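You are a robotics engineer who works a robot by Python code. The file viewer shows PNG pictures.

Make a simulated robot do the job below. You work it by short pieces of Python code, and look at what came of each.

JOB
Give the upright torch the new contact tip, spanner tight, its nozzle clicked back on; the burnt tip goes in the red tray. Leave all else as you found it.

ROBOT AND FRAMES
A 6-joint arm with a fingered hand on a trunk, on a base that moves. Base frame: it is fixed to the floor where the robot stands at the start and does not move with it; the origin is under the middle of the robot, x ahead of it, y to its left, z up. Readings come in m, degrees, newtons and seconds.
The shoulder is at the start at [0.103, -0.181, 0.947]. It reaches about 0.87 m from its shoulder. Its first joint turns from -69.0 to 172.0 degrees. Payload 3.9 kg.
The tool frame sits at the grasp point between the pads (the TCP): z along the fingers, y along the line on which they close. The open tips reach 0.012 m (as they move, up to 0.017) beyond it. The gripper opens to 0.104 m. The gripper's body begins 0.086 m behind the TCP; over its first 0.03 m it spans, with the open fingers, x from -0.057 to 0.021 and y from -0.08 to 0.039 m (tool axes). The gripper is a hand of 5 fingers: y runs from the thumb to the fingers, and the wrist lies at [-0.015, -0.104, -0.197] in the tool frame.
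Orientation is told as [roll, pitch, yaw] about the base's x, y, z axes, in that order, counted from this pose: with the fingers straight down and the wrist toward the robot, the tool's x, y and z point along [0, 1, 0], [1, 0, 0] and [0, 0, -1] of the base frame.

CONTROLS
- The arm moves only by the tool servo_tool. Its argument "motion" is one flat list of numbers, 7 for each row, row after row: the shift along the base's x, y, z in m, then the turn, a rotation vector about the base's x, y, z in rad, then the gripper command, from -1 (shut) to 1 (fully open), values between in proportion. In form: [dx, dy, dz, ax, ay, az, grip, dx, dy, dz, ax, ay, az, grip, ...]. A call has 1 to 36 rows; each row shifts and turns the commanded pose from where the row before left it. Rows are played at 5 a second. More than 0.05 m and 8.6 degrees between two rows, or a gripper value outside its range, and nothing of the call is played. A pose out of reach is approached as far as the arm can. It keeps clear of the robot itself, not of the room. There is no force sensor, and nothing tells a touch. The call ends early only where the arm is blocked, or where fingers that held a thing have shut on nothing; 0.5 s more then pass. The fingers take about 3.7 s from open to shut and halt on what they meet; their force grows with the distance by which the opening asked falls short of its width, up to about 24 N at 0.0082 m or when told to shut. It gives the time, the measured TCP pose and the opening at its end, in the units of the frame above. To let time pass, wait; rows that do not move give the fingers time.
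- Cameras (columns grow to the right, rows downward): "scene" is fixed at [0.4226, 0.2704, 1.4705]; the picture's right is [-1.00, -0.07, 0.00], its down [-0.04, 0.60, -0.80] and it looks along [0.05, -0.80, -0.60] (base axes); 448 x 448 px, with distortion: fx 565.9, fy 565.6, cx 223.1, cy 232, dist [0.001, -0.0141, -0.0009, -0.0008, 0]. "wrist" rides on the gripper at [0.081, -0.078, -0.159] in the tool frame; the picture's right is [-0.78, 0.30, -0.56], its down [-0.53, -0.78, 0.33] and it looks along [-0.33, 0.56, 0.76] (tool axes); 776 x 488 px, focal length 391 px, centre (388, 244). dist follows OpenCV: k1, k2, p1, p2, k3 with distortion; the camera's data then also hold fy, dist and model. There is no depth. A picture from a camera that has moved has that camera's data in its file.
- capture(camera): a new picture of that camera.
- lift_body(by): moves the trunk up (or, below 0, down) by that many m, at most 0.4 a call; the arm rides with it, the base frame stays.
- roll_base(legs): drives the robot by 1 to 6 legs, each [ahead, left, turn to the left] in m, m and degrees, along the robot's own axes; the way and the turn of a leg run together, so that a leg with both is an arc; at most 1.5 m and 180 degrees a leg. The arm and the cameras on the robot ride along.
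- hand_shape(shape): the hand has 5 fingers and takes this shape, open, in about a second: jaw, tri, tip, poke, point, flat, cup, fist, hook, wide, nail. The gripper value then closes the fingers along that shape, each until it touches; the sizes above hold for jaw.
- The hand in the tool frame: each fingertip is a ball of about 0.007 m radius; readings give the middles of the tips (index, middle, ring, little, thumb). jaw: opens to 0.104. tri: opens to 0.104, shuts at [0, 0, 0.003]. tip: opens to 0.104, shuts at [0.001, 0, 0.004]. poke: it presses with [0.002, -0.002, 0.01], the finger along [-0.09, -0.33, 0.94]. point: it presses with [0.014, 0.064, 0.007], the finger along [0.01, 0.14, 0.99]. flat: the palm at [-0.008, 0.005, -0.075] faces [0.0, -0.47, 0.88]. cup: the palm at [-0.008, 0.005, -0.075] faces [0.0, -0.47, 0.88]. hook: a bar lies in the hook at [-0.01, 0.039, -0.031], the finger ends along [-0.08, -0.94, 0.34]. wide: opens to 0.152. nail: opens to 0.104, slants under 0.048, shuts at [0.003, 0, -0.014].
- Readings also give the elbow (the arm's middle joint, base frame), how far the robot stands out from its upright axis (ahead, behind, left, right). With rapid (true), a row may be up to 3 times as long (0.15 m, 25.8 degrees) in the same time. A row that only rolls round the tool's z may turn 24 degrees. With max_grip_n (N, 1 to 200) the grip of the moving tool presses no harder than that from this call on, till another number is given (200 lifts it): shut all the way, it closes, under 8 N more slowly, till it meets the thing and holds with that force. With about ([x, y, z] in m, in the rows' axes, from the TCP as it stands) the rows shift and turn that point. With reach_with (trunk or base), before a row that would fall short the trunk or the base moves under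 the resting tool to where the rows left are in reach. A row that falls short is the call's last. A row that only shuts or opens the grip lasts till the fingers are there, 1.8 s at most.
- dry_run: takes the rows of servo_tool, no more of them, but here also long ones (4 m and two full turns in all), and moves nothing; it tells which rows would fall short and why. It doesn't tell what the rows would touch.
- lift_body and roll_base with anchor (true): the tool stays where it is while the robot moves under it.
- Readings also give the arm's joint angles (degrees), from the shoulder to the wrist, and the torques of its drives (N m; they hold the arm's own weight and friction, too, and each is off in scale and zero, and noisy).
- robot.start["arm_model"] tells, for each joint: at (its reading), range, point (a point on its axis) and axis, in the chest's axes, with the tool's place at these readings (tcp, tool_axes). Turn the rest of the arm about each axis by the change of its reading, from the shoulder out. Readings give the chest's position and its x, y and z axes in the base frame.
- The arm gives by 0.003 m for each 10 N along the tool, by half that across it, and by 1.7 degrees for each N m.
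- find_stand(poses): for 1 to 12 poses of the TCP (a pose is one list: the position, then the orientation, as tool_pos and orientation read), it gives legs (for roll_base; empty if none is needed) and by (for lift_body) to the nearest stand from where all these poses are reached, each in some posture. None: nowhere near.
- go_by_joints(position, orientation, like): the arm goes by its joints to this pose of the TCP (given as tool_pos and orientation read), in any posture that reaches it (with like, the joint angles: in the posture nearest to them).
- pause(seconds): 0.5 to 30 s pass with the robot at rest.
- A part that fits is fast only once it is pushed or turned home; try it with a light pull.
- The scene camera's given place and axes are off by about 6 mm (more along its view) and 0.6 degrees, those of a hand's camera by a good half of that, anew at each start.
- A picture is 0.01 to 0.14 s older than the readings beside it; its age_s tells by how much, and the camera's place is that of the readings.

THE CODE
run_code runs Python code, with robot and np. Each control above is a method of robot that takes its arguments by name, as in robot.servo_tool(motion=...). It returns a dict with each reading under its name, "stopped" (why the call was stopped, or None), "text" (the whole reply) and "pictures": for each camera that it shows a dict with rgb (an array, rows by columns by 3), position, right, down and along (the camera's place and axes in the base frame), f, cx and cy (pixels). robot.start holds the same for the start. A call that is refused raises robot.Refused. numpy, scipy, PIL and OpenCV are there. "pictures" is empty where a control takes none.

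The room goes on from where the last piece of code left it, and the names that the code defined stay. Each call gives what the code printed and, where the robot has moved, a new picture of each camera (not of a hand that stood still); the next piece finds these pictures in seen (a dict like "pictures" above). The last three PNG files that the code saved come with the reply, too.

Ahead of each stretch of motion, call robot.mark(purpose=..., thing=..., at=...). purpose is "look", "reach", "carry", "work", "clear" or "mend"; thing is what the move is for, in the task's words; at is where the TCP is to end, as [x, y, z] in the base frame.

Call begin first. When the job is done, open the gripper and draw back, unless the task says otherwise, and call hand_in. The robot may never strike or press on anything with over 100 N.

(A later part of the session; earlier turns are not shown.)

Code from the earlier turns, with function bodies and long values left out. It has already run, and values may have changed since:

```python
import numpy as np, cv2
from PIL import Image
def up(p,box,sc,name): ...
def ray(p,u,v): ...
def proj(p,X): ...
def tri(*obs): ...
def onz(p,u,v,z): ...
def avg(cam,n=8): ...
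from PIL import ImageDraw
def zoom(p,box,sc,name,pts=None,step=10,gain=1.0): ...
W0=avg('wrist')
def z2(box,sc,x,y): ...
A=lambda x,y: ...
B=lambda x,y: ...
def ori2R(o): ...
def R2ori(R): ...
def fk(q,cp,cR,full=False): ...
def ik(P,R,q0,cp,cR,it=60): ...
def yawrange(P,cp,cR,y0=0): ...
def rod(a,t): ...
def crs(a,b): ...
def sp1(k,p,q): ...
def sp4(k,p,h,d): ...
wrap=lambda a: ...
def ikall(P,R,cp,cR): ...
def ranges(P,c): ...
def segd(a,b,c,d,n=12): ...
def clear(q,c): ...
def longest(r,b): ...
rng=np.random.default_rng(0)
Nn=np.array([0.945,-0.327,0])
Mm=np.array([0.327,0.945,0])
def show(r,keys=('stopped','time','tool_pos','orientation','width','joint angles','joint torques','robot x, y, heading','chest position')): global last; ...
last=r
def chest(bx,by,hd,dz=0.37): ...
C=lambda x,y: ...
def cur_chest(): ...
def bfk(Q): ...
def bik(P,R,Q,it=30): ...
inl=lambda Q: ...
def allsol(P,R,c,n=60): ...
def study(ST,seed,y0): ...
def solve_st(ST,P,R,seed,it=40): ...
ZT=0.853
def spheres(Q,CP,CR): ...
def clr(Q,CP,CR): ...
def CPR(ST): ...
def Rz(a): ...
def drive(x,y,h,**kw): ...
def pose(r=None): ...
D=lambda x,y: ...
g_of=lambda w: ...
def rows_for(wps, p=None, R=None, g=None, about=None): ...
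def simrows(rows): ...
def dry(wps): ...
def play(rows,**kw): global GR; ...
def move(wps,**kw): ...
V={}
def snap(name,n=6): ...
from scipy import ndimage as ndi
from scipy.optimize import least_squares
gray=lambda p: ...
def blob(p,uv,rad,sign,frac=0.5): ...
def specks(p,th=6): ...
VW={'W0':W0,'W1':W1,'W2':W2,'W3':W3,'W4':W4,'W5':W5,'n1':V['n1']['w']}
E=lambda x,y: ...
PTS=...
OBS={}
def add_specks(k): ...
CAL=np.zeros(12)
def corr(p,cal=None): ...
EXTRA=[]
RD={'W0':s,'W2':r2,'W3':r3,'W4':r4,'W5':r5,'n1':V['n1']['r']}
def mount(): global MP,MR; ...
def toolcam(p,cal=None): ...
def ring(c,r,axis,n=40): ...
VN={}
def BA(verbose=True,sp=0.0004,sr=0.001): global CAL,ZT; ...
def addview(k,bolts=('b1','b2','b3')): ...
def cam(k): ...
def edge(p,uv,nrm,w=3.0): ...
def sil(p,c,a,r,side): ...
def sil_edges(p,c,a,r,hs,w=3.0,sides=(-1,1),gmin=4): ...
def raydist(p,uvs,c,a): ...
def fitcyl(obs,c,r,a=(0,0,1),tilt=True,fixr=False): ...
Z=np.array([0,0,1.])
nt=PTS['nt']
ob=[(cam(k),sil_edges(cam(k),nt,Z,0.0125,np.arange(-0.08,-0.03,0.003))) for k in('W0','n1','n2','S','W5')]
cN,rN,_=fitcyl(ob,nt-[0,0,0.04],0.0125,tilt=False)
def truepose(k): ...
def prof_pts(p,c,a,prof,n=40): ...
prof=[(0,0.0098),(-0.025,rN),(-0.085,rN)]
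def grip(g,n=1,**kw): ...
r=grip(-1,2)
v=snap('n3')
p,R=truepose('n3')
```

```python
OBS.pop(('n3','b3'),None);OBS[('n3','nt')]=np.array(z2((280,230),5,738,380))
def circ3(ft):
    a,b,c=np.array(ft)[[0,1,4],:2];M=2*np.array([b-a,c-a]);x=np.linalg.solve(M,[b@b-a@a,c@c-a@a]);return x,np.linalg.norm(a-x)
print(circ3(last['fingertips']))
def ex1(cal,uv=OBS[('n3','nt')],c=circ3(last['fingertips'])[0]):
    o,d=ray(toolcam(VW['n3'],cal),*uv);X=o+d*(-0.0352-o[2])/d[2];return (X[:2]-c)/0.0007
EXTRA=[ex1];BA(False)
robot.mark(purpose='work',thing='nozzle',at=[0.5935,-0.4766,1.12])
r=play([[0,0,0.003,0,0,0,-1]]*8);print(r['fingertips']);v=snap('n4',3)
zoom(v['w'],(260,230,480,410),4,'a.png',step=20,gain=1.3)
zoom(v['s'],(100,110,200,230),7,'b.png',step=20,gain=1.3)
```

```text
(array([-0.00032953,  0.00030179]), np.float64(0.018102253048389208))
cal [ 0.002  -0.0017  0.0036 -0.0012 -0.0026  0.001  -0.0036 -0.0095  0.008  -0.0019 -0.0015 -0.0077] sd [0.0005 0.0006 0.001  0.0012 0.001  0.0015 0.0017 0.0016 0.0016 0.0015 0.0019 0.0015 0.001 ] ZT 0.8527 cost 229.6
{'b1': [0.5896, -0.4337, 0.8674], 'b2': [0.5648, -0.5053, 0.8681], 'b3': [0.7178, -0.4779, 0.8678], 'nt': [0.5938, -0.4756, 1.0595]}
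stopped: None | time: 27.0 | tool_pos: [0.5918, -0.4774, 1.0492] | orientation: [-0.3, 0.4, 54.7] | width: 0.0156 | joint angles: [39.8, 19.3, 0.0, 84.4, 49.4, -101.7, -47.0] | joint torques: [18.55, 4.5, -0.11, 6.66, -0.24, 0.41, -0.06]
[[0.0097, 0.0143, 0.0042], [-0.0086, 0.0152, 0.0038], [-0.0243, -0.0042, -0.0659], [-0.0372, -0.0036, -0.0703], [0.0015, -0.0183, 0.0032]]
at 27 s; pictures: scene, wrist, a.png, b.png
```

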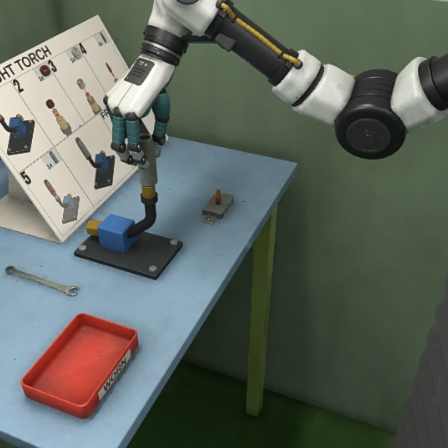

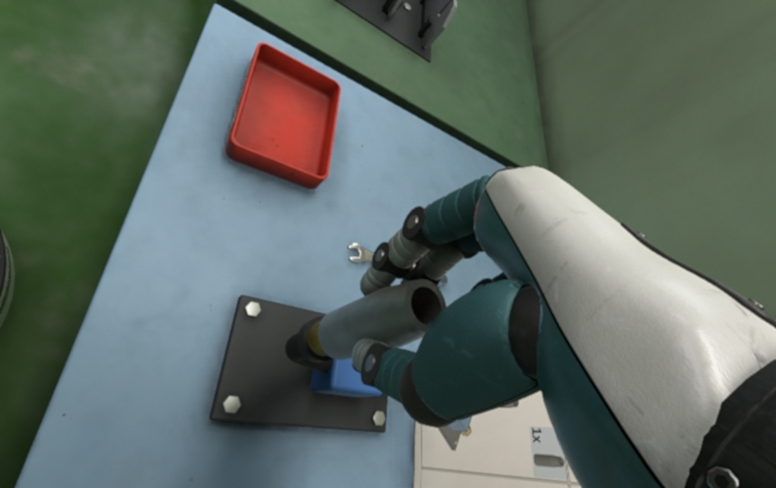

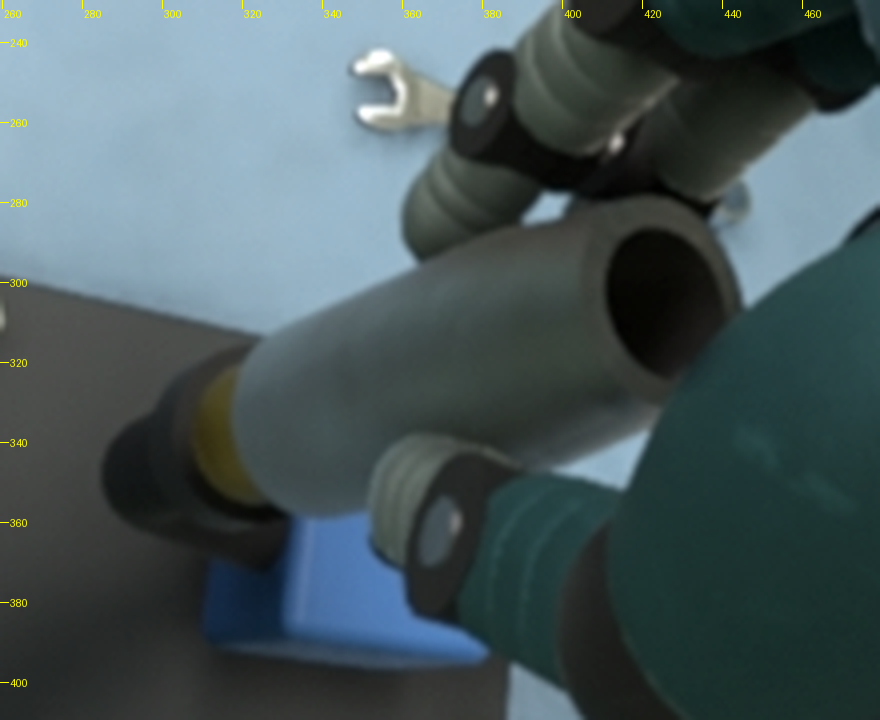

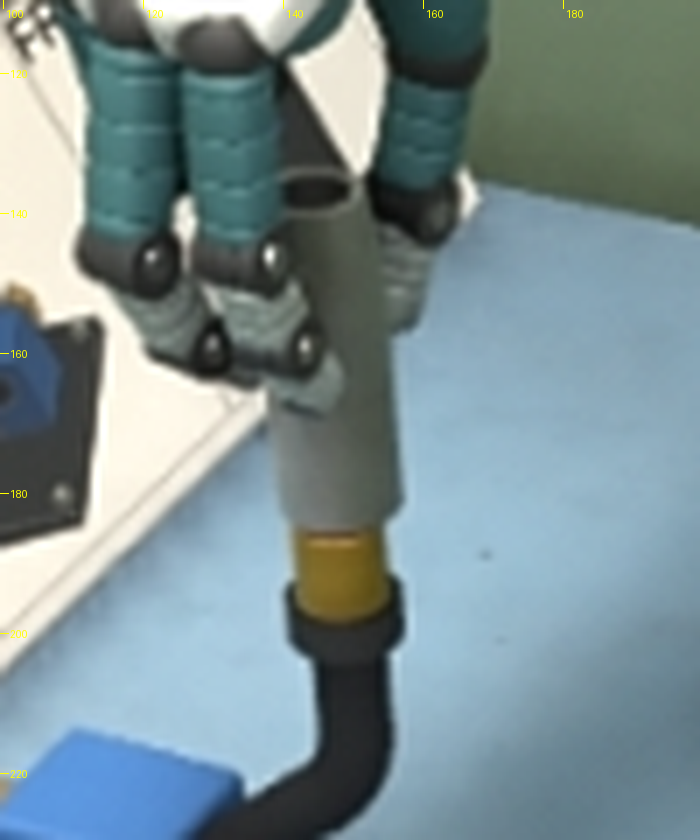

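```python
robot.mark(purpose='carry',thing='nozzle',at=[0.60,-0.60,0.8925])
p,R=pose()
wps=[(p+[0.0005,0.0005,0.066],R,None,0.01),([0.597,-0.53,1.11],42,None,0.02),([0.60,-0.59,1.03],35,None,0.03),([0.60,-0.60,0.93],30,None,0.03),([0.60,-0.60,0.90],30,None,0.012)]
dry(wps)
```

```text
{'n': 21, 'bad': [], 'q': [36.0, 26.0, 0.0, 57.0, 48.0, -71.0, -50.0], 'torch': 0.029, 'card': 0.099, 'block': 0.067, 'newtip': 0.1, 'wall': 0.189, 'table': 0.181}
every row is in reach
fingertips at the last pose, as now bent (base frame): [[0.608, -0.584, 0.896], [0.618, -0.6, 0.896], [0.61, -0.623, 0.966], [0.615, -0.634, 0.97], [0.585, -0.608, 0.897]]
at 27 s; pictures: scene, wrist
```

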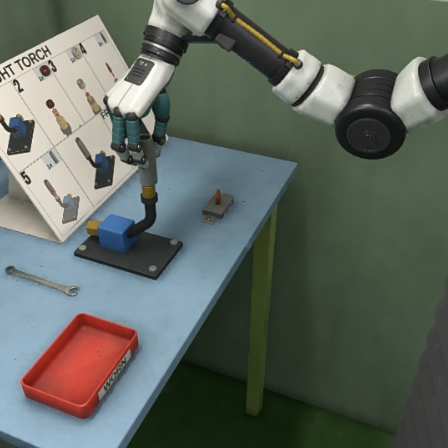

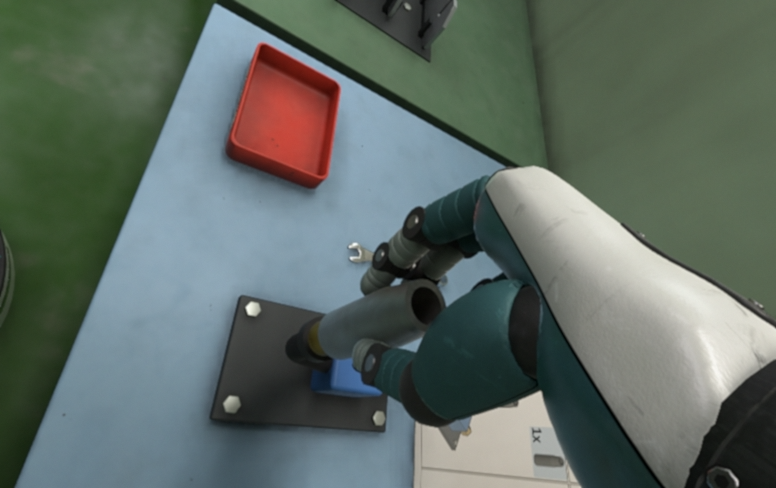

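```python
def camat(P,R):
    R=ori2R([0,0,R]) if np.isscalar(R) else R;M=R@MR
    return corr(dict(W0,position=np.array(P)+R@MP,right=M[:,0],down=M[:,1],along=M[:,2]))
TX=np.array([0.5938,-0.4756,1.04])
for P_,y in[([0.597,-0.53,1.11],45),([0.60,-0.57,1.05],45),([0.60,-0.585,1.0],45),([0.60,-0.595,0.96],45),([0.60,-0.60,0.93],45),([0.60,-0.60,0.90],45)]:
    c_=camat(P_,y);print(P_,proj(c_,TX).round(),np.linalg.norm(c_['position']-TX).round(3),proj(c_,[0.495,-0.635,0.88]).round())
r=move([(p+[0.0005,0.0005,0.066],R,None,0.01),([0.597,-0.53,1.11],48,None,0.02),([0.60,-0.575,1.06],45,None,0.03),([0.60,-0.585,1.0],45,None,0.03)])
v=snap('c1',10);addview('c1');uv=proj(cam('c1'),TX).astype(int);print(uv)
zoom(v['w'],(uv[0]-130,max(0,uv[1]-70),uv[0]+70,uv[1]+90),6,'a.png',step=20,gain=1.3)
zoom(v['s'],(120,140,175,215),12,'b.png',step=10,gain=1.2)
```

```text
[0.597, -0.53, 1.11] [288. 261.] 0.255 [149. 561.]
[0.6, -0.57, 1.05] [301. 158.] 0.216 [136. 524.]
[0.6, -0.585, 1.0] [335.  69.] 0.188 [135. 514.]
[0.6, -0.595, 0.96] [376. -29.] 0.172 [135. 509.]
[0.6, -0.6, 0.93] [ 422. -128.] 0.164 [136. 510.]
[0.6, -0.6, 0.9] [ 498. -257.] 0.158 [142. 527.]
stopped: None | time: 30.7 | tool_pos: [0.6007, -0.5849, 0.9994] | orientation: [0.2, 0.0, 45.3] | width: 0.0151 | joint angles: [42.6, 28.0, 0.0, 65.0, 53.0, -89.4, -54.9] | joint torques: [17.61, 7.15, -0.15, 7.35, -0.11, 0.42, 0.01]
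[329  63]
at 31 s; pictures: scene, wrist, a.png, b.png
```

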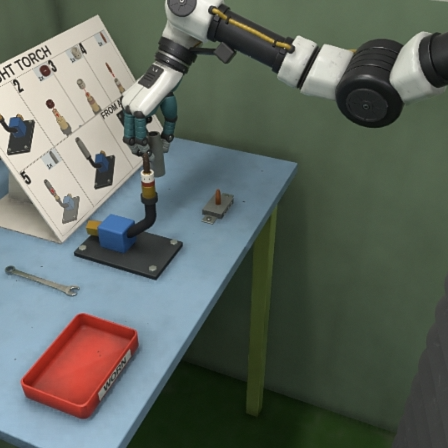

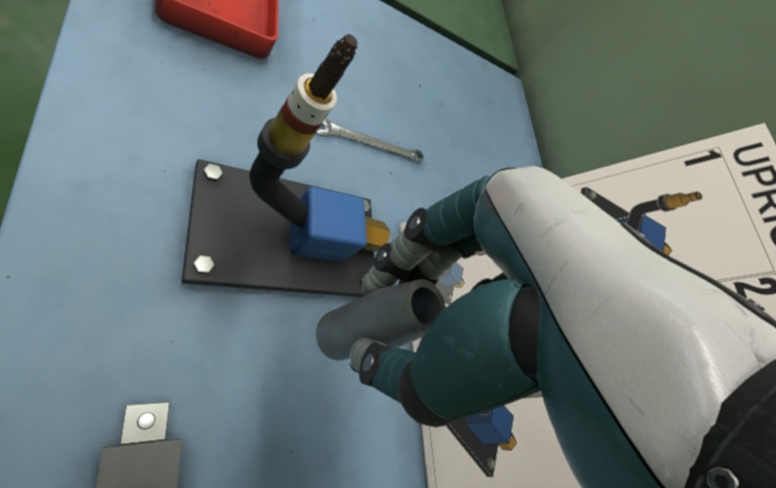

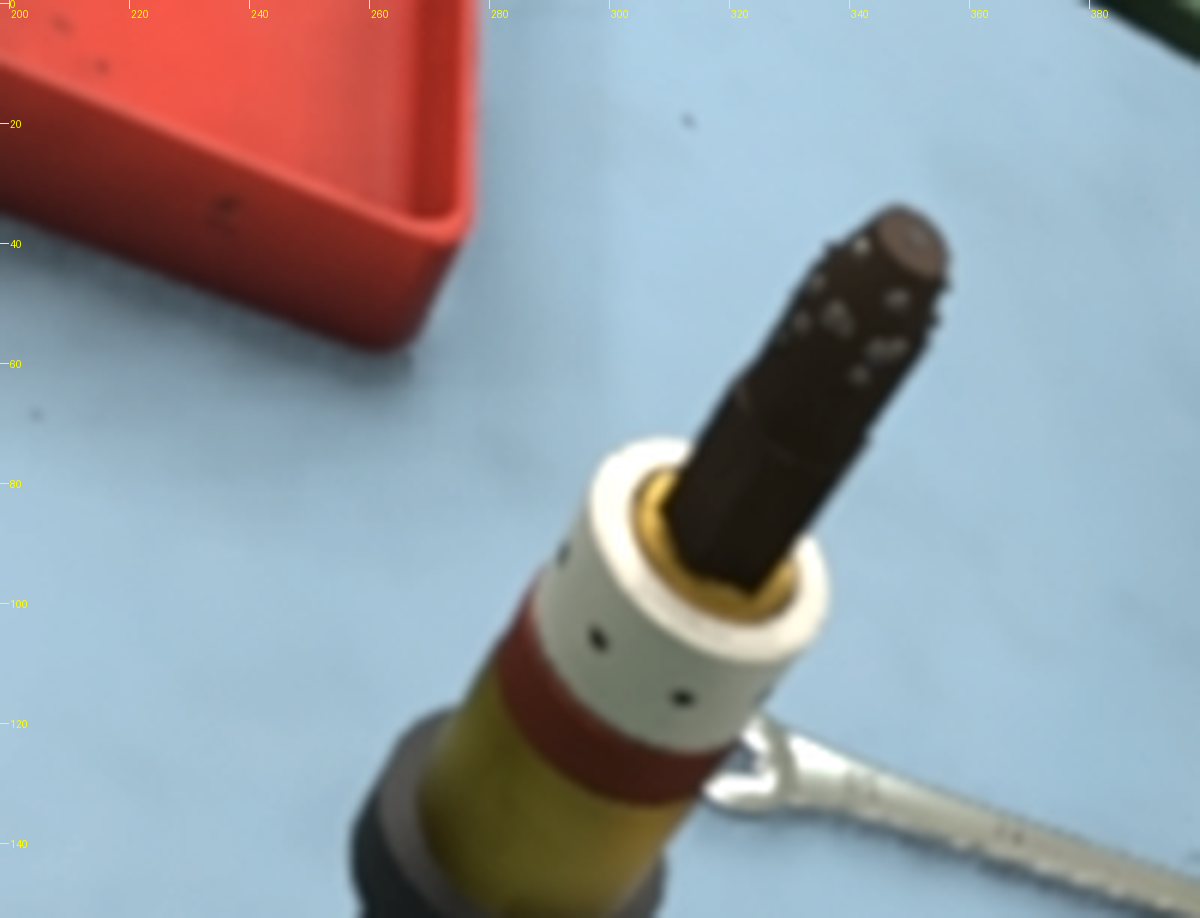

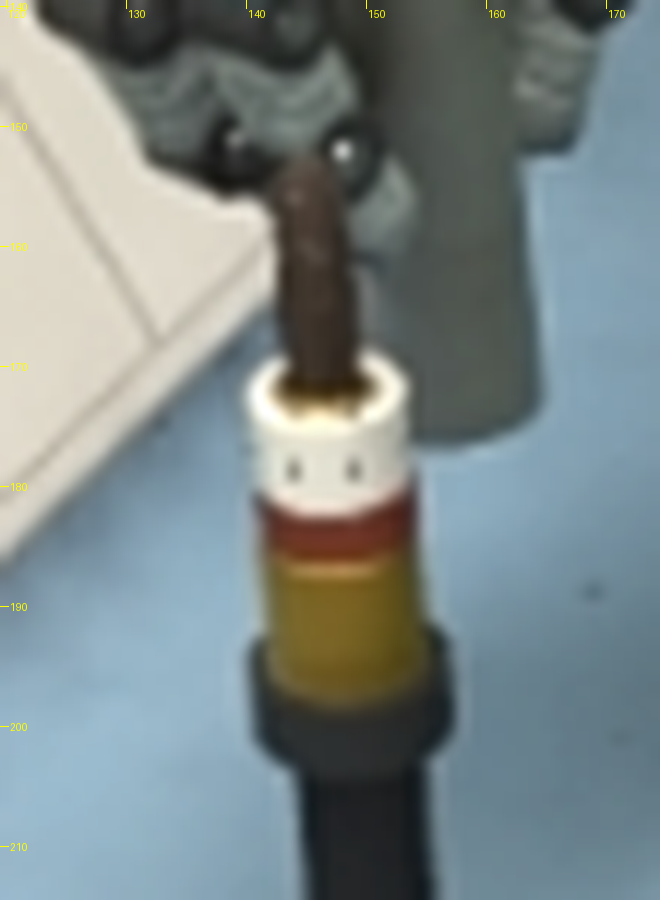

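```python
def avgf(camn,n=20):
    ps=[robot.capture(camera=camn)['pictures'][camn] for i in range(n)]
    p=dict(ps[-1]);p['rgb']=np.mean([q['rgb'].astype(np.float32) for q in ps],0);return p
avg=avgf
V['c1']['w']=VW['c1']=avgf('wrist',25)
def zoom(p,box,sc,name,pts=None,step=10,gain=1.0,gamma=1.0,lines=None):
    box=[int(b) for b in box];a=np.pad(np.asarray(p['rgb'],np.float32),((200,200),(200,200),(0,0)))[box[1]+200:box[3]+200,box[0]+200:box[2]+200]
    a=cv2.resize(a,None,fx=sc,fy=sc,interpolation=cv2.INTER_LANCZOS4)
    im=Image.fromarray((np.clip(a*gain/255,0,1)**gamma*255).astype(np.uint8));d=ImageDraw.Draw(im)
    for u in range(-(-box[0]//step)*step,box[2],step):
        x=(u-box[0]+.5)*sc;d.line([x,0,x,8],fill='yellow');d.text((x+2,8),str(u),fill='yellow')
    for v in range(-(-box[1]//step)*step,box[3],step):
        y=(v-box[1]+.5)*sc;d.line([0,y,8,y],fill='yellow');d.text((10,y-5),str(v),fill='yellow')
    T=lambda uv:(np.atleast_2d(uv)-box[:2]+.5)*sc
    if pts is not None:
        for x,y in T(pts):d.ellipse([x-1.5,y-1.5,x+1.5,y+1.5],fill='magenta')
    for L in lines or []:d.line([tuple(a) for a in T(L)],fill='lime')
    im.save(name)
BA()
zoom(VW['c1'],(285,25,370,125),11,'a.png',gain=4,gamma=0.9)
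```

```text
cal [ 0.002  -0.002   0.0038 -0.0015 -0.0038  0.0006 -0.0037 -0.0092  0.0071 -0.0024 -0.0016 -0.0086] sd [0.0005 0.0006 0.001  0.001  0.0009 0.0014 0.0016 0.0016 0.0015 0.0014 0.0018 0.0015 0.001 ] ZT 0.8515 cost 342.5
W0 6 0.24 [ 0.05  0.36 -0.23 -0.69 -0.47 -0.03]
W1 6 0.43 [ 0.1  -0.01 -0.01  1.22 -0.12 -0.3 ]
W3 3 0.19 [-0.08 -0.48  0.31  1.42 -0.26  0.04]
W4 10 0.82 [-0.1   0.11  0.77  0.49 -0.29 -0.36]
W5 14 0.99 [ 0.34  0.14  0.19 -0.69  1.4  -1.44]
n1 9 1.5 [ 0.95  0.21  0.08 -0.5   1.36  0.24]
S 10 0.24 [ 0.  0. -0. -0. -0. -0.]
n2 7 1.66 [-0.6  -0.61 -0.22 -0.16  0.15  0.7 ]
n3 9 2.6 [-0.32  0.47 -0.22 -0.23 -0.37  1.11]
c1 9 2.28 [-0.31 -0.57 -0.46 -0.61 -1.6   0.03]
{'b1': [0.5899, -0.4335, 0.8663], 'b2': [0.5651, -0.5053, 0.8669], 'b3': [0.7183, -0.4776, 0.8667], 'nt': [0.5943, -0.4754, 1.0588]}
at 31 s; pictures: a.png
```

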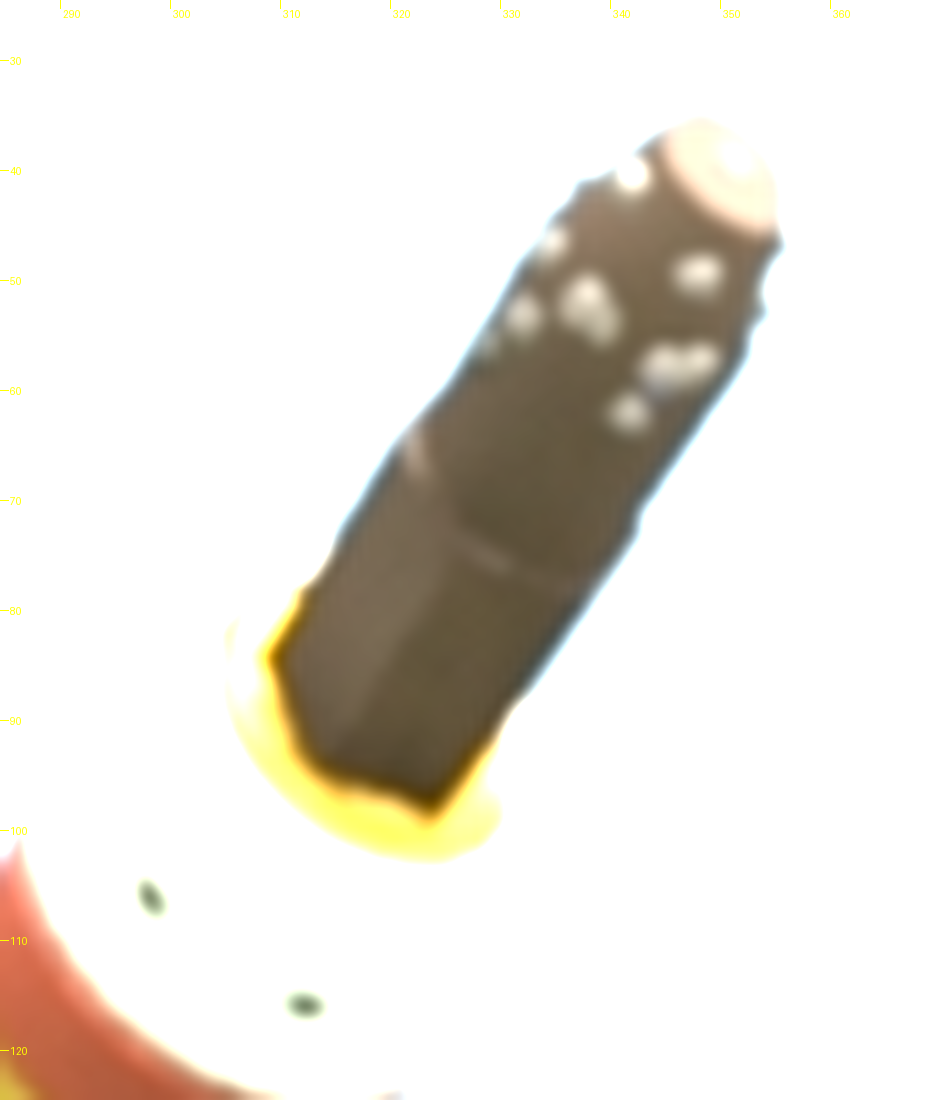

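```python
for o in [o for o in OBS if o[1]=='s7']:OBS.pop(o)
PTS.pop('s7');BA()
def onaxis(p,uv,c):
    o,d=ray(p,*uv);t=(np.array(c[:2])-o[:2])@d[:2]/(d[:2]@d[:2]);return o+t*d
nt=PTS['nt'];c1=cam('c1')
print('tip top',onaxis(c1,z2((199,0),6,913,242),nt),'diffuser top',onaxis(c1,z2((199,0),6,710,549),nt))
def hexl(p,c,af,ang,z0,z1):
    a=np.radians(ang+60*np.arange(7));xy=np.array(c[:2])+af/np.sqrt(3)*np.c_[np.cos(a),np.sin(a)]
    L=[proj(p,np.c_[xy,np.full(7,z)]) for z in(z0,z1)]
    return L+[proj(p,[[*q,z0],[*q,z1]]) for q in xy if (q-c[:2])@(p['position'][:2]-c[:2])>0]
zd=onaxis(c1,z2((199,0),6,710,549),nt)[2]
for uv in[(272,657),(330,779),(431,815)]:
    X=onz(c1,*z2((285,25),11,*uv),zd)-nt;print(np.hypot(*X[:2]),np.degrees(np.arctan2(X[1],X[0])))
zoom(c1,(270,25,370,145),9,'a.png',prof_pts(c1,[nt[0],nt[1],0],Z,[(zd,0.0105),(zd,0.007),(1.057,0.003),(1.049,0.005)]),gain=2,gamma=0.7,lines=hexl(c1,nt,0.010,-136,zd,zd+0.0135))
# held nozzle in the tool frame
def fitheld(p,r,c=(0,0,0),a=(0,0,1)):
    pass
tc=toolcam(VW['c1'])
zoom(tc,(300,260,460,380),6,'b.png',prof_pts(tc,[-0.0003,0.0003,0],Z,[(-0.0352,0.008),(-0.0352,0.0108),(0.0398,rN)]),gain=1.5)
tc=toolcam(VW['n3'])
zoom(tc,(300,260,460,380),6,'c.png',prof_pts(tc,[-0.0003,0.0003,0],Z,[(-0.0352,0.008),(-0.0352,0.0108),(0.0398,rN)]),gain=1.5)
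```

```text
cal [ 0.0018 -0.0019  0.0034 -0.0008 -0.0028  0.001  -0.0042 -0.0094  0.0076 -0.0021 -0.0011 -0.0078] sd [0.0005 0.0006 0.001  0.001  0.0009 0.0014 0.0016 0.0016 0.0015 0.0014 0.0018 0.0015 0.001 ] ZT 0.8527 cost 40.2
W0 6 0.21 [-0.01  0.4  -0.11 -0.73 -0.53  0.18]
W1 6 0.48 [ 0.04  0.05  0.03  0.95 -0.4  -0.28]
W3 3 0.17 [ 0.02 -0.4   0.28  1.23 -0.03 -0.19]
W4 9 0.15 [-0.28 -0.04  0.66 -0.   -0.16  0.14]
W5 13 0.14 [ 0.49  0.08  0.09 -1.06  1.   -0.85]
n1 8 0.16 [ 1.04  0.13  0.04 -0.23  1.22  0.4 ]
S 10 0.22 [ 0.  0.  0.  0. -0. -0.]
n2 6 0.13 [-0.44 -0.72 -0.16  0.38 -0.16  1.01]
n3 8 0.18 [-0.37  0.35 -0.38 -0.64  0.15 -0.52]
c1 8 0.16 [-0.46 -0.18 -0.27  0.34 -1.24  0.13]
{'b1': [0.5898, -0.4336, 0.867], 'b2': [0.565, -0.5053, 0.8676], 'b3': [0.7179, -0.4775, 0.8677], 'nt': [0.5941, -0.4754, 1.0594]}
tip top [ 0.59461815 -0.47594359  1.055583  ] diffuser top [ 0.59446836 -0.47580141  1.02302886]
0.003861875090195591 128.09793367124948
0.0033190975864789214 -120.46467563021862
0.005000471210786966 -58.44011167579736
at 31 s; pictures: a.png, b.png, c.png
```

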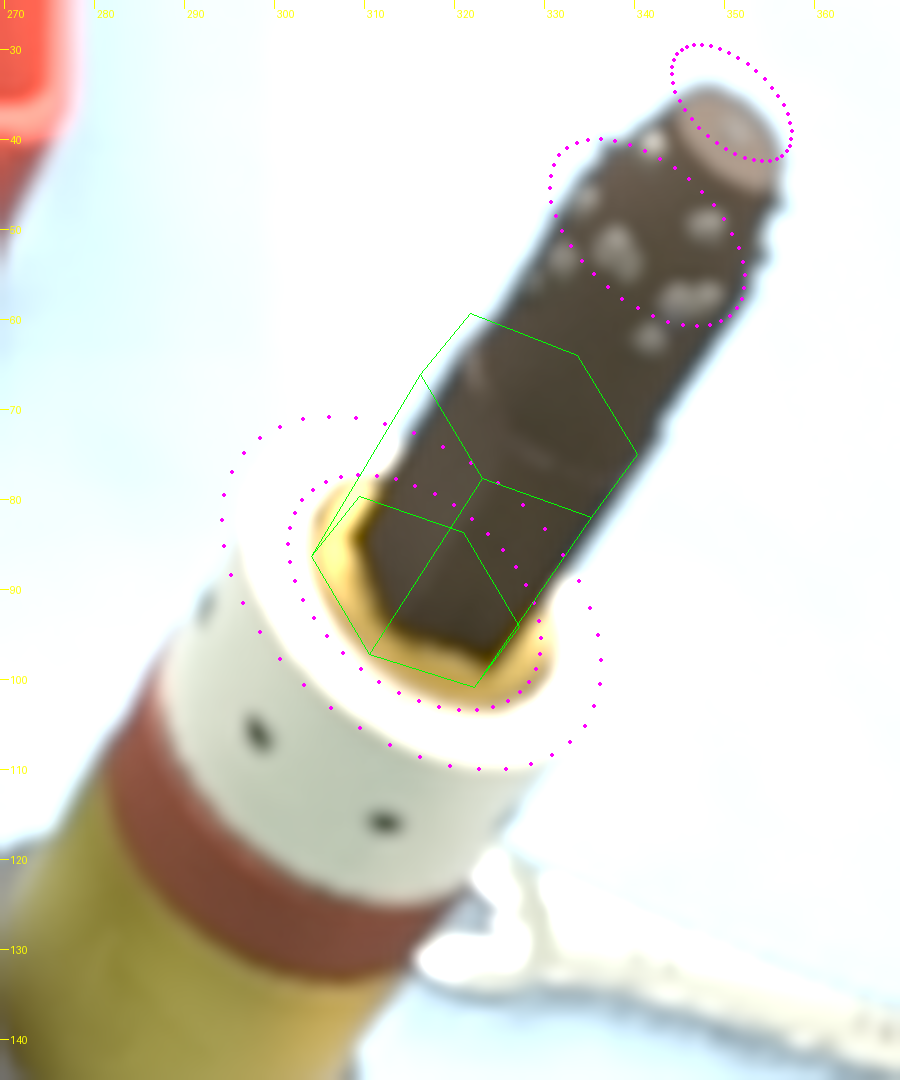

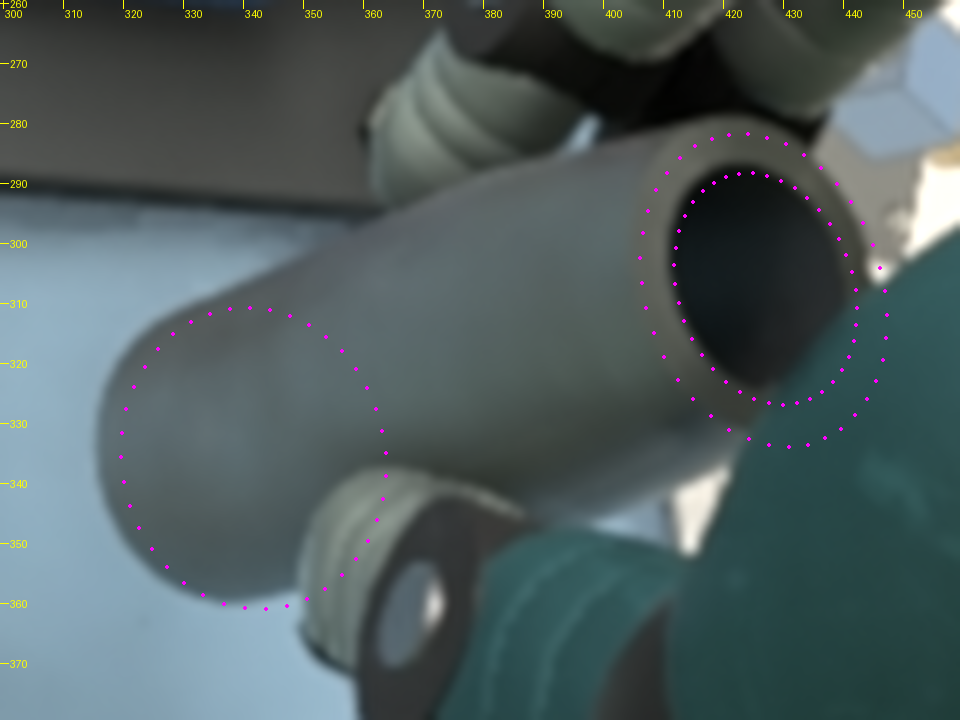

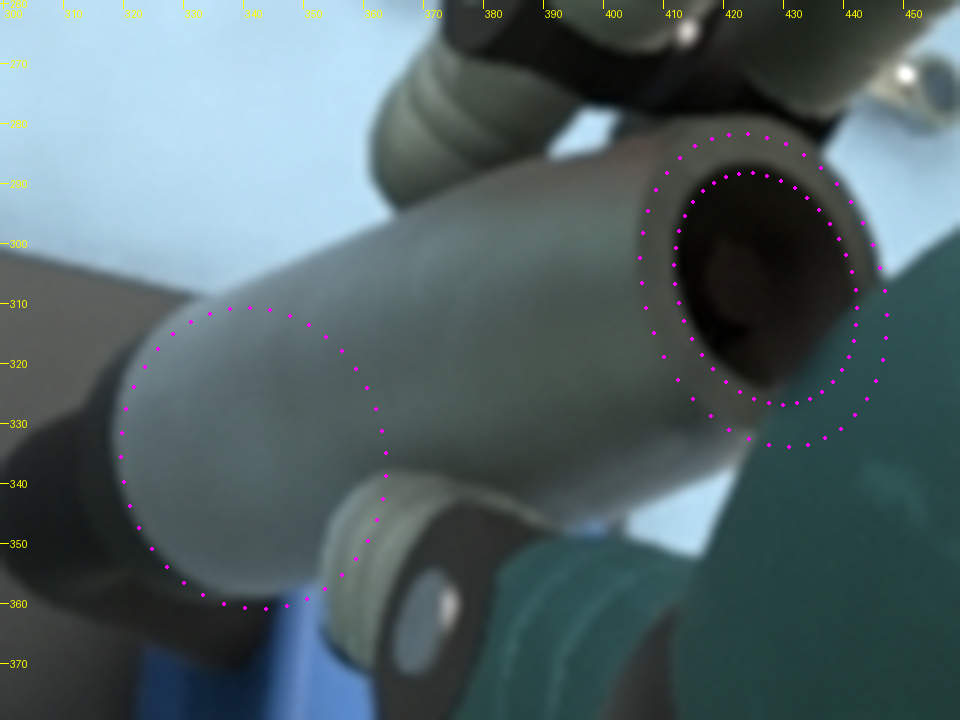

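```python
r=move([([0.60,-0.60,0.93],42,None,0.025),([0.60,-0.60,0.902],40,None,0.01),([0.60,-0.60,0.8915],40,None,0.003)])
v=snap('p1',5);addview('p1');print(r['fingertips'])
tc=toolcam(VW['p1'])
zoom(tc,(280,250,460,390),5,'b.png',prof_pts(tc,[-0.0003,0.0003,0],Z,[(-0.0352,0.008),(0.0398,rN)]),gain=1.5)
p,R=truepose('p1');print(p);sc=corr(v['s'])
zoom(sc,(120,170,200,240),10,'a.png',prof_pts(sc,[p[0],p[1],0],Z,[(ZT,rN)],20),gain=1.2)
```

```text
stopped: None | time: 33.0 | tool_pos: [0.5984, -0.5991, 0.8956] | orientation: [-0.4, 0.0, 39.9] | width: 0.0152 | joint angles: [42.2, 25.4, 0.0, 46.6, 51.1, -73.3, -64.5] | joint torques: [15.94, 6.01, -0.03, 5.63, -0.02, 0.47, -0.11]
[[0.0101, 0.0137, 0.0037], [-0.0091, 0.0154, 0.0037], [-0.0243, -0.0042, -0.0659], [-0.0372, -0.0036, -0.0703], [0.0003, -0.0186, 0.0023]]
[ 0.59938525 -0.60066729  0.89438581]
at 33 s; pictures: scene, wrist, b.png, a.png
```

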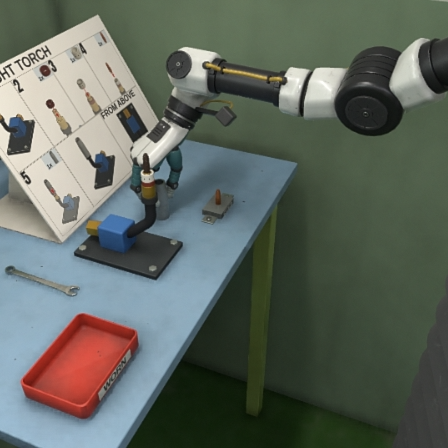

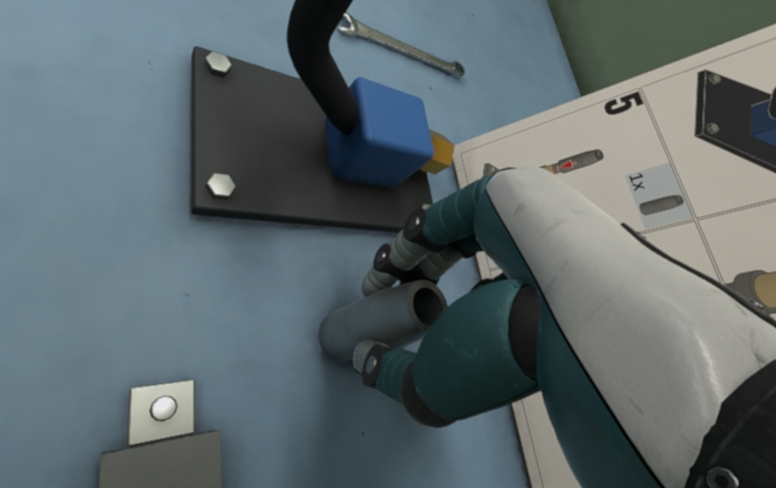

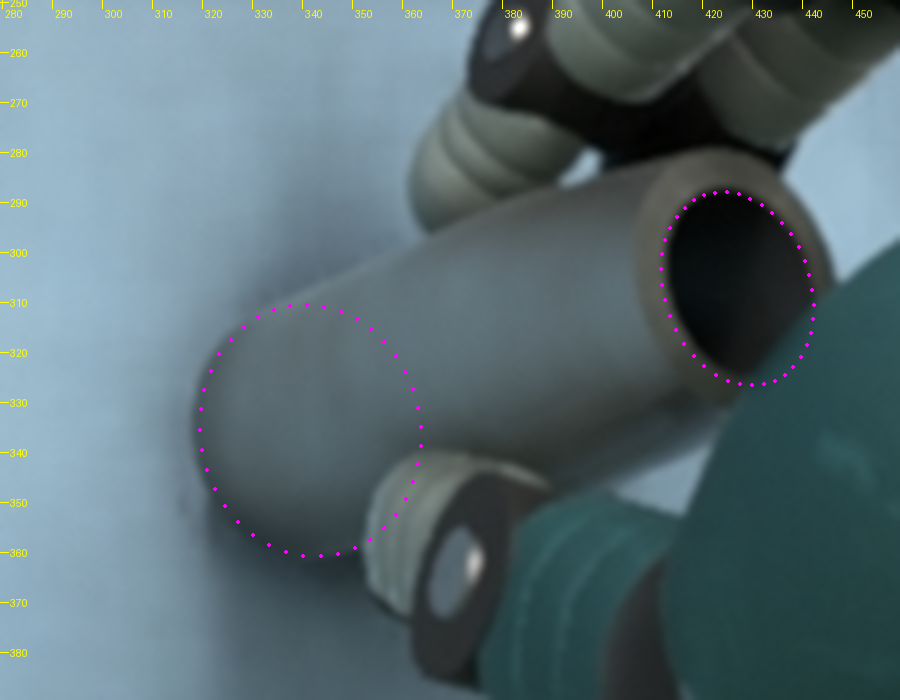

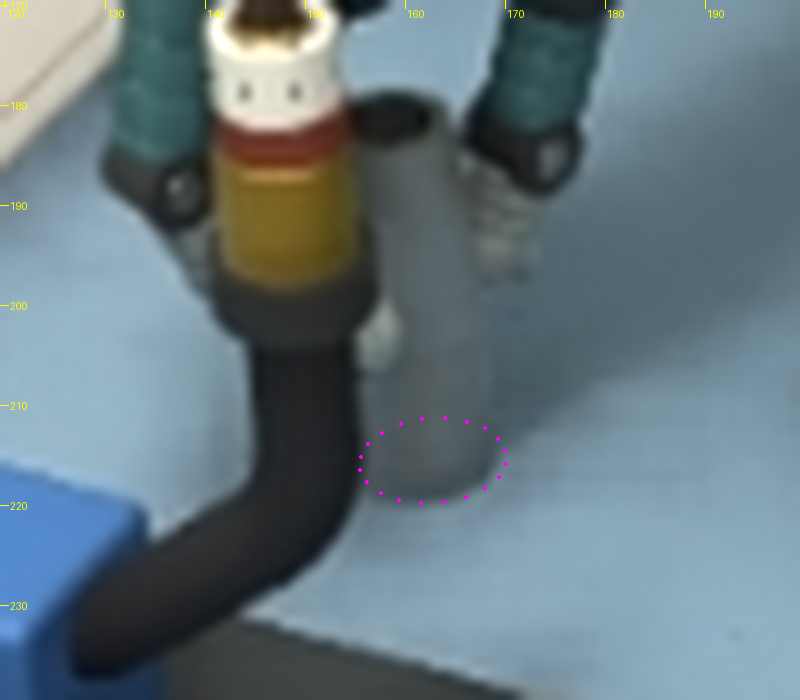

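```python
robot.mark(purpose='clear',thing='nozzle',at=[0.60,-0.60,0.96])
r=grip(g_of(0.055),1)
r=move([([0.599,-0.60,0.96],40,g_of(0.06),0.018)])
v=snap('p2',8);addview('p2');BA(False)
def ortho(p,c,z,w,h,res=0.0002,ang=0):
    xs=(np.arange(int(w/res))+.5)*res-w/2;ys=h/2-(np.arange(int(h/res))+.5)*res
    X,Y=np.meshgrid(xs,ys);Pw=np.c_[X.ravel(),Y.ravel(),0*X.ravel()]@Rz(ang).T+[c[0],c[1],z]
    uv=proj(p,Pw).astype(np.float32).reshape(*X.shape,2)
    return cv2.remap(np.asarray(p['rgb'],np.float32),uv[...,0],uv[...,1],cv2.INTER_LANCZOS4)
def gridim(a,res,gain=1.3,step=0.01,gamma=1):
    im=Image.fromarray((np.clip(a*gain/255,0,1)**gamma*255).astype(np.uint8));d=ImageDraw.Draw(im);H,Wd=a.shape[:2]
    for i in range(-30,31):
        x=Wd/2+i*step/res;d.line([x,0,x,8],fill='red');d.text((x+2,8),str(round(i*step*1000)),fill='red')
        y=H/2-i*step/res;d.line([0,y,8,y],fill='red');d.text((10,y-5),str(round(i*step*1000)),fill='red')
    d.ellipse([Wd/2-2,H/2-2,Wd/2+2,H/2+2],fill='magenta');return np.array(im)
Image.fromarray(np.vstack([gridim(ortho(cam(k),[0.762,-0.402],0.857,0.16,0.04,0.00014,-18),0.00014) for k in('W5','n1','p1','S')])).save('a.png')
zoom(VW['p1'],(330,0,480,90),8,'b.png',gain=1.4)
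```

```text
stopped: None | time: 34.5 | tool_pos: [0.6001, -0.5999, 0.8911] | orientation: [-0.4, -0.1, 39.9] | width: 0.0557 | joint angles: [42.2, 25.2, 0.0, 46.2, 51.0, -73.1, -64.7] | joint torques: [17.45, 7.44, -0.02, 7.21, -0.09, 0.27, 0.02]
[[0.0086, 0.0355, 0.0032], [-0.0087, 0.0348, 0.0042], [-0.0254, -0.0072, -0.0585], [-0.0358, -0.0089, -0.0628], [-0.0008, -0.0358, 0.0037]]
stopped: None | time: 35.9 | tool_pos: [0.5986, -0.5989, 0.961] | orientation: [0.3, 0.3, 39.9] | width: 0.059 | joint angles: [40.1, 28.2, 0.0, 61.4, 52.0, -82.6, -54.3] | joint torques: [16.56, 6.93, -0.01, 6.99, -0.07, 0.32, -0.01]
cal [ 0.0016 -0.0024  0.003  -0.0024 -0.0025  0.0018 -0.0051 -0.0094  0.0074 -0.002   0.0005 -0.007 ] sd [0.0005 0.0005 0.0009 0.0009 0.0009 0.0012 0.0016 0.0015 0.0014 0.0014 0.0017 0.0014 0.001 ] ZT 0.8528 cost 50.0
{'b1': [0.5893, -0.4335, 0.8673], 'b2': [0.5645, -0.5053, 0.8674], 'b3': [0.7173, -0.4777, 0.8679], 'nt': [0.5936, -0.4753, 1.0596]}
at 36 s; pictures: scene, wrist, a.png, b.png
```

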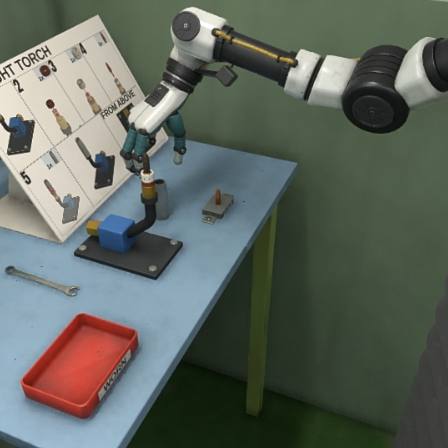

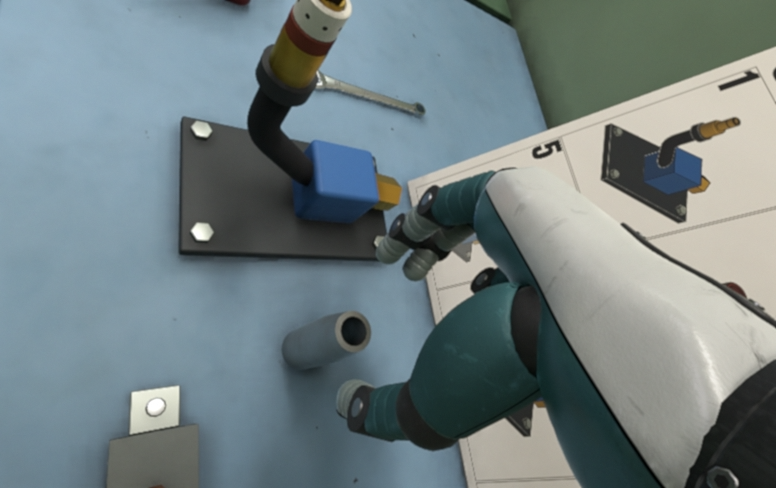

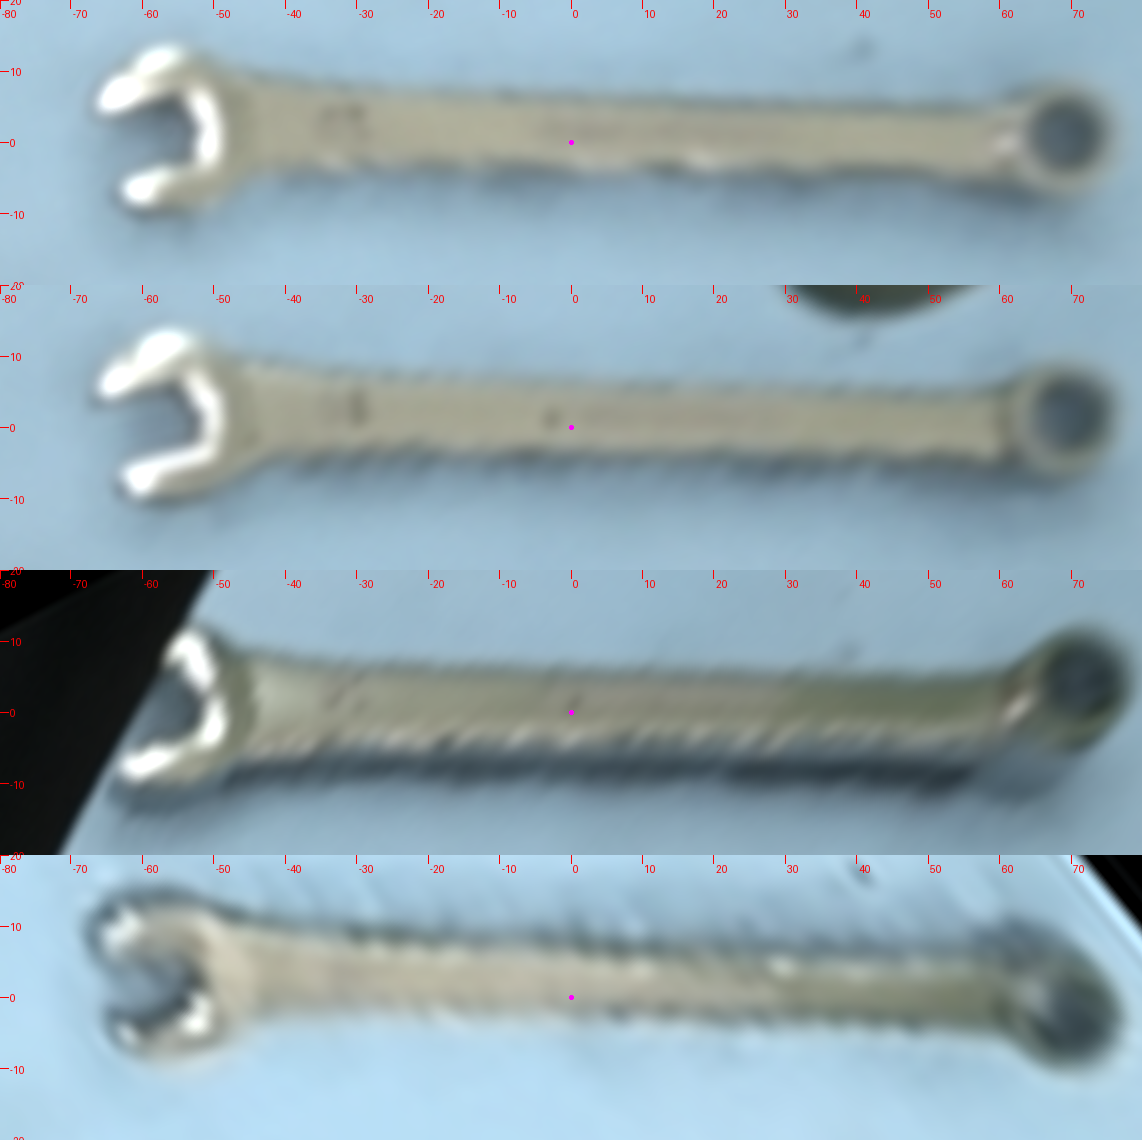

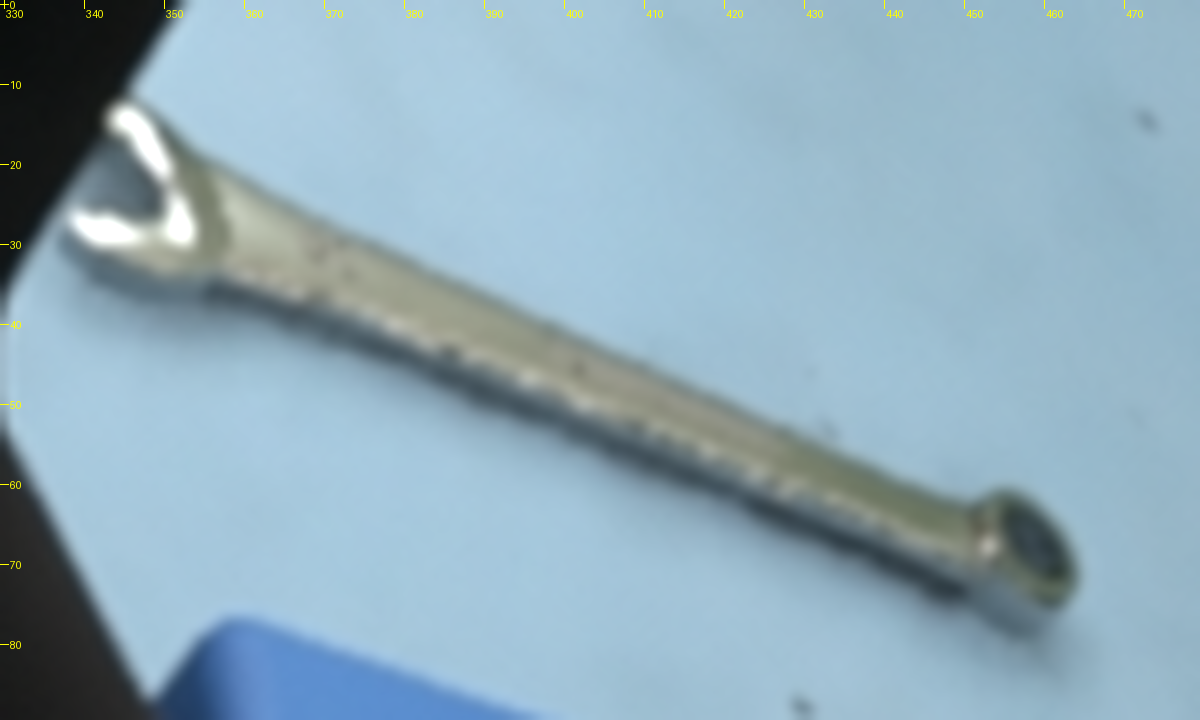

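```python
SPG=np.array([0.762,-0.402,0])+Rz(-18)@np.array([0.018,0.0012,0]);print(SPG)
n=4000
B_=rng.uniform(0.25,0.288,(n,1))*Nn[:2]+rng.uniform(-0.05,0.15,(n,1))*Mm[:2]
ST=np.c_[B_,rng.uniform(-12,10,n),np.full(n,0.37)]
Q,ok,pts=solve_st(ST,SPG+[0,0,0.843],ori2R([0,0,71.7]),[47,24,0,29,54,-83,-99])
ST=ST[ok];Q=Q[ok];c_=clr(Q,*CPR(ST));sc_=np.minimum(c_['torch'],0.045)*1000+np.minimum(Q[:,3],30)
for i in np.argsort(-sc_)[:10]:print(ST[i].round(3),(Nn[:2]@ST[i,:2]).round(3),(Mm[:2]@ST[i,:2]).round(3),Q[i].round(),{k:round(v[i],3) for k,v in c_.items()})
c5=cam('W3');print('legs',onz(c5,147,350,0),onz(c5,130,308,0),'edge',onz(c5,146,208,ZT)@Nn,onz(cam('n1'),25,486,ZT)@Nn,onz(cam('n1'),214,33,ZT)@Nn, tri((c5,135,192),(cam('n1'),216,25),(cam('W1'),109,204)))
print(tri((c5,147,350),(cam('W0'),165,247),(cam('W2'),216,345)),tri((c5,130,308),(cam('W0'),135,213),(cam('W2'),208,305)))
```

```text
[ 0.77948984 -0.40642104  0.        ]
[0.313 0.047 6.3   0.37 ] 0.28 0.146 [  33.   40.    0.   37.   70.  -86. -101.] {'torch': np.float64(0.045), 'card': np.float64(0.031), 'block': np.float64(0.056), 'newtip': np.float64(0.251), 'wall': np.float64(0.415), 'table': np.float64(0.122)}
[0.299 0.035 6.269 0.37 ] 0.271 0.131 [  37.   38.    0.   33.   67.  -85. -102.] {'torch': np.float64(0.048), 'card': np.float64(0.031), 'block': np.float64(0.056), 'newtip': np.float64(0.251), 'wall': np.float64(0.415), 'table': np.float64(0.122)}
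[0.298 0.011 0.233 0.37 ] 0.278 0.108 [  44.   29.    0.   31.   58.  -85. -102.] {'torch': np.float64(0.047), 'card': np.float64(0.031), 'block': np.float64(0.056), 'newtip': np.float64(0.251), 'wall': np.float64(0.415), 'table': np.float64(0.122)}
[0.305 0.024 1.837 0.37 ] 0.28 0.123 [  40.   32.    0.   34.   62.  -86. -101.] {'torch': np.float64(0.046), 'card': np.float64(0.031), 'block': np.float64(0.056), 'newtip': np.float64(0.251), 'wall': np.float64(0.415), 'table': np.float64(0.122)}
[0.297 0.041 8.644 0.37 ] 0.267 0.136 [  35.   41.    0.   33.   70.  -85. -103.] {'torch': np.float64(0.049), 'card': np.float64(0.031), 'block': np.float64(0.056), 'newtip': np.float64(0.251), 'wall': np.float64(0.415), 'table': np.float64(0.122)}
[0.312 0.035 2.54  0.37 ] 0.283 0.135 [  39.   34.    0.   35.   64.  -86. -102.] {'torch': np.float64(0.047), 'card': np.float64(0.031), 'block': np.float64(0.056), 'newtip': np.float64(0.251), 'wall': np.float64(0.415), 'table': np.float64(0.122)}
[0.311 0.031 1.771 0.37 ] 0.284 0.131 [  39.   33.    0.   35.   62.  -86. -102.] {'torch': np.float64(0.046), 'card': np.float64(0.031), 'block': np.float64(0.056), 'newtip': np.float64(0.251), 'wall': np.float64(0.415), 'table': np.float64(0.122)}
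[0.282 0.028 9.918 0.37 ] 0.257 0.118 [  36.   40.    0.   32.   69.  -84. -102.] {'torch': np.float64(0.047), 'card': np.float64(0.031), 'block': np.float64(0.056), 'newtip': np.float64(0.251), 'wall': np.float64(0.415), 'table': np.float64(0.122)}
[ 0.308  0.022 -0.153  0.37 ] 0.284 0.122 [  43.   30.    0.   31.   59.  -86. -103.] {'torch': np.float64(0.049), 'card': np.float64(0.031), 'block': np.float64(0.056), 'newtip': np.float64(0.251), 'wall': np.float64(0.415), 'table': np.float64(0.122)}
[0.301 0.048 9.126 0.37 ] 0.269 0.144 [  35.   42.    0.   32.   71.  -85. -104.] {'torch': np.float64(0.051), 'card': np.float64(0.031), 'block': np.float64(0.056), 'newtip': np.float64(0.251), 'wall': np.float64(0.415), 'table': np.float64(0.122)}
legs [ 0.611  -0.1584  0.    ] [ 0.6549 -0.0401  0.    ] edge 0.5882925 0.5877369 0.5885649000000001 (array([ 0.5999, -0.0635,  0.8459]), [np.float64(0.0019), np.float64(0.0031), np.float64(0.005)])
(array([ 0.6128, -0.1553, -0.019 ]), [np.float64(0.0023), np.float64(0.0032), np.float64(0.005)]) (array([ 0.6567, -0.0375, -0.0143]), [np.float64(0.0008), np.float64(0.0032), np.float64(0.004)])
at 36 s; pictures: none, as the robot has not moved
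```

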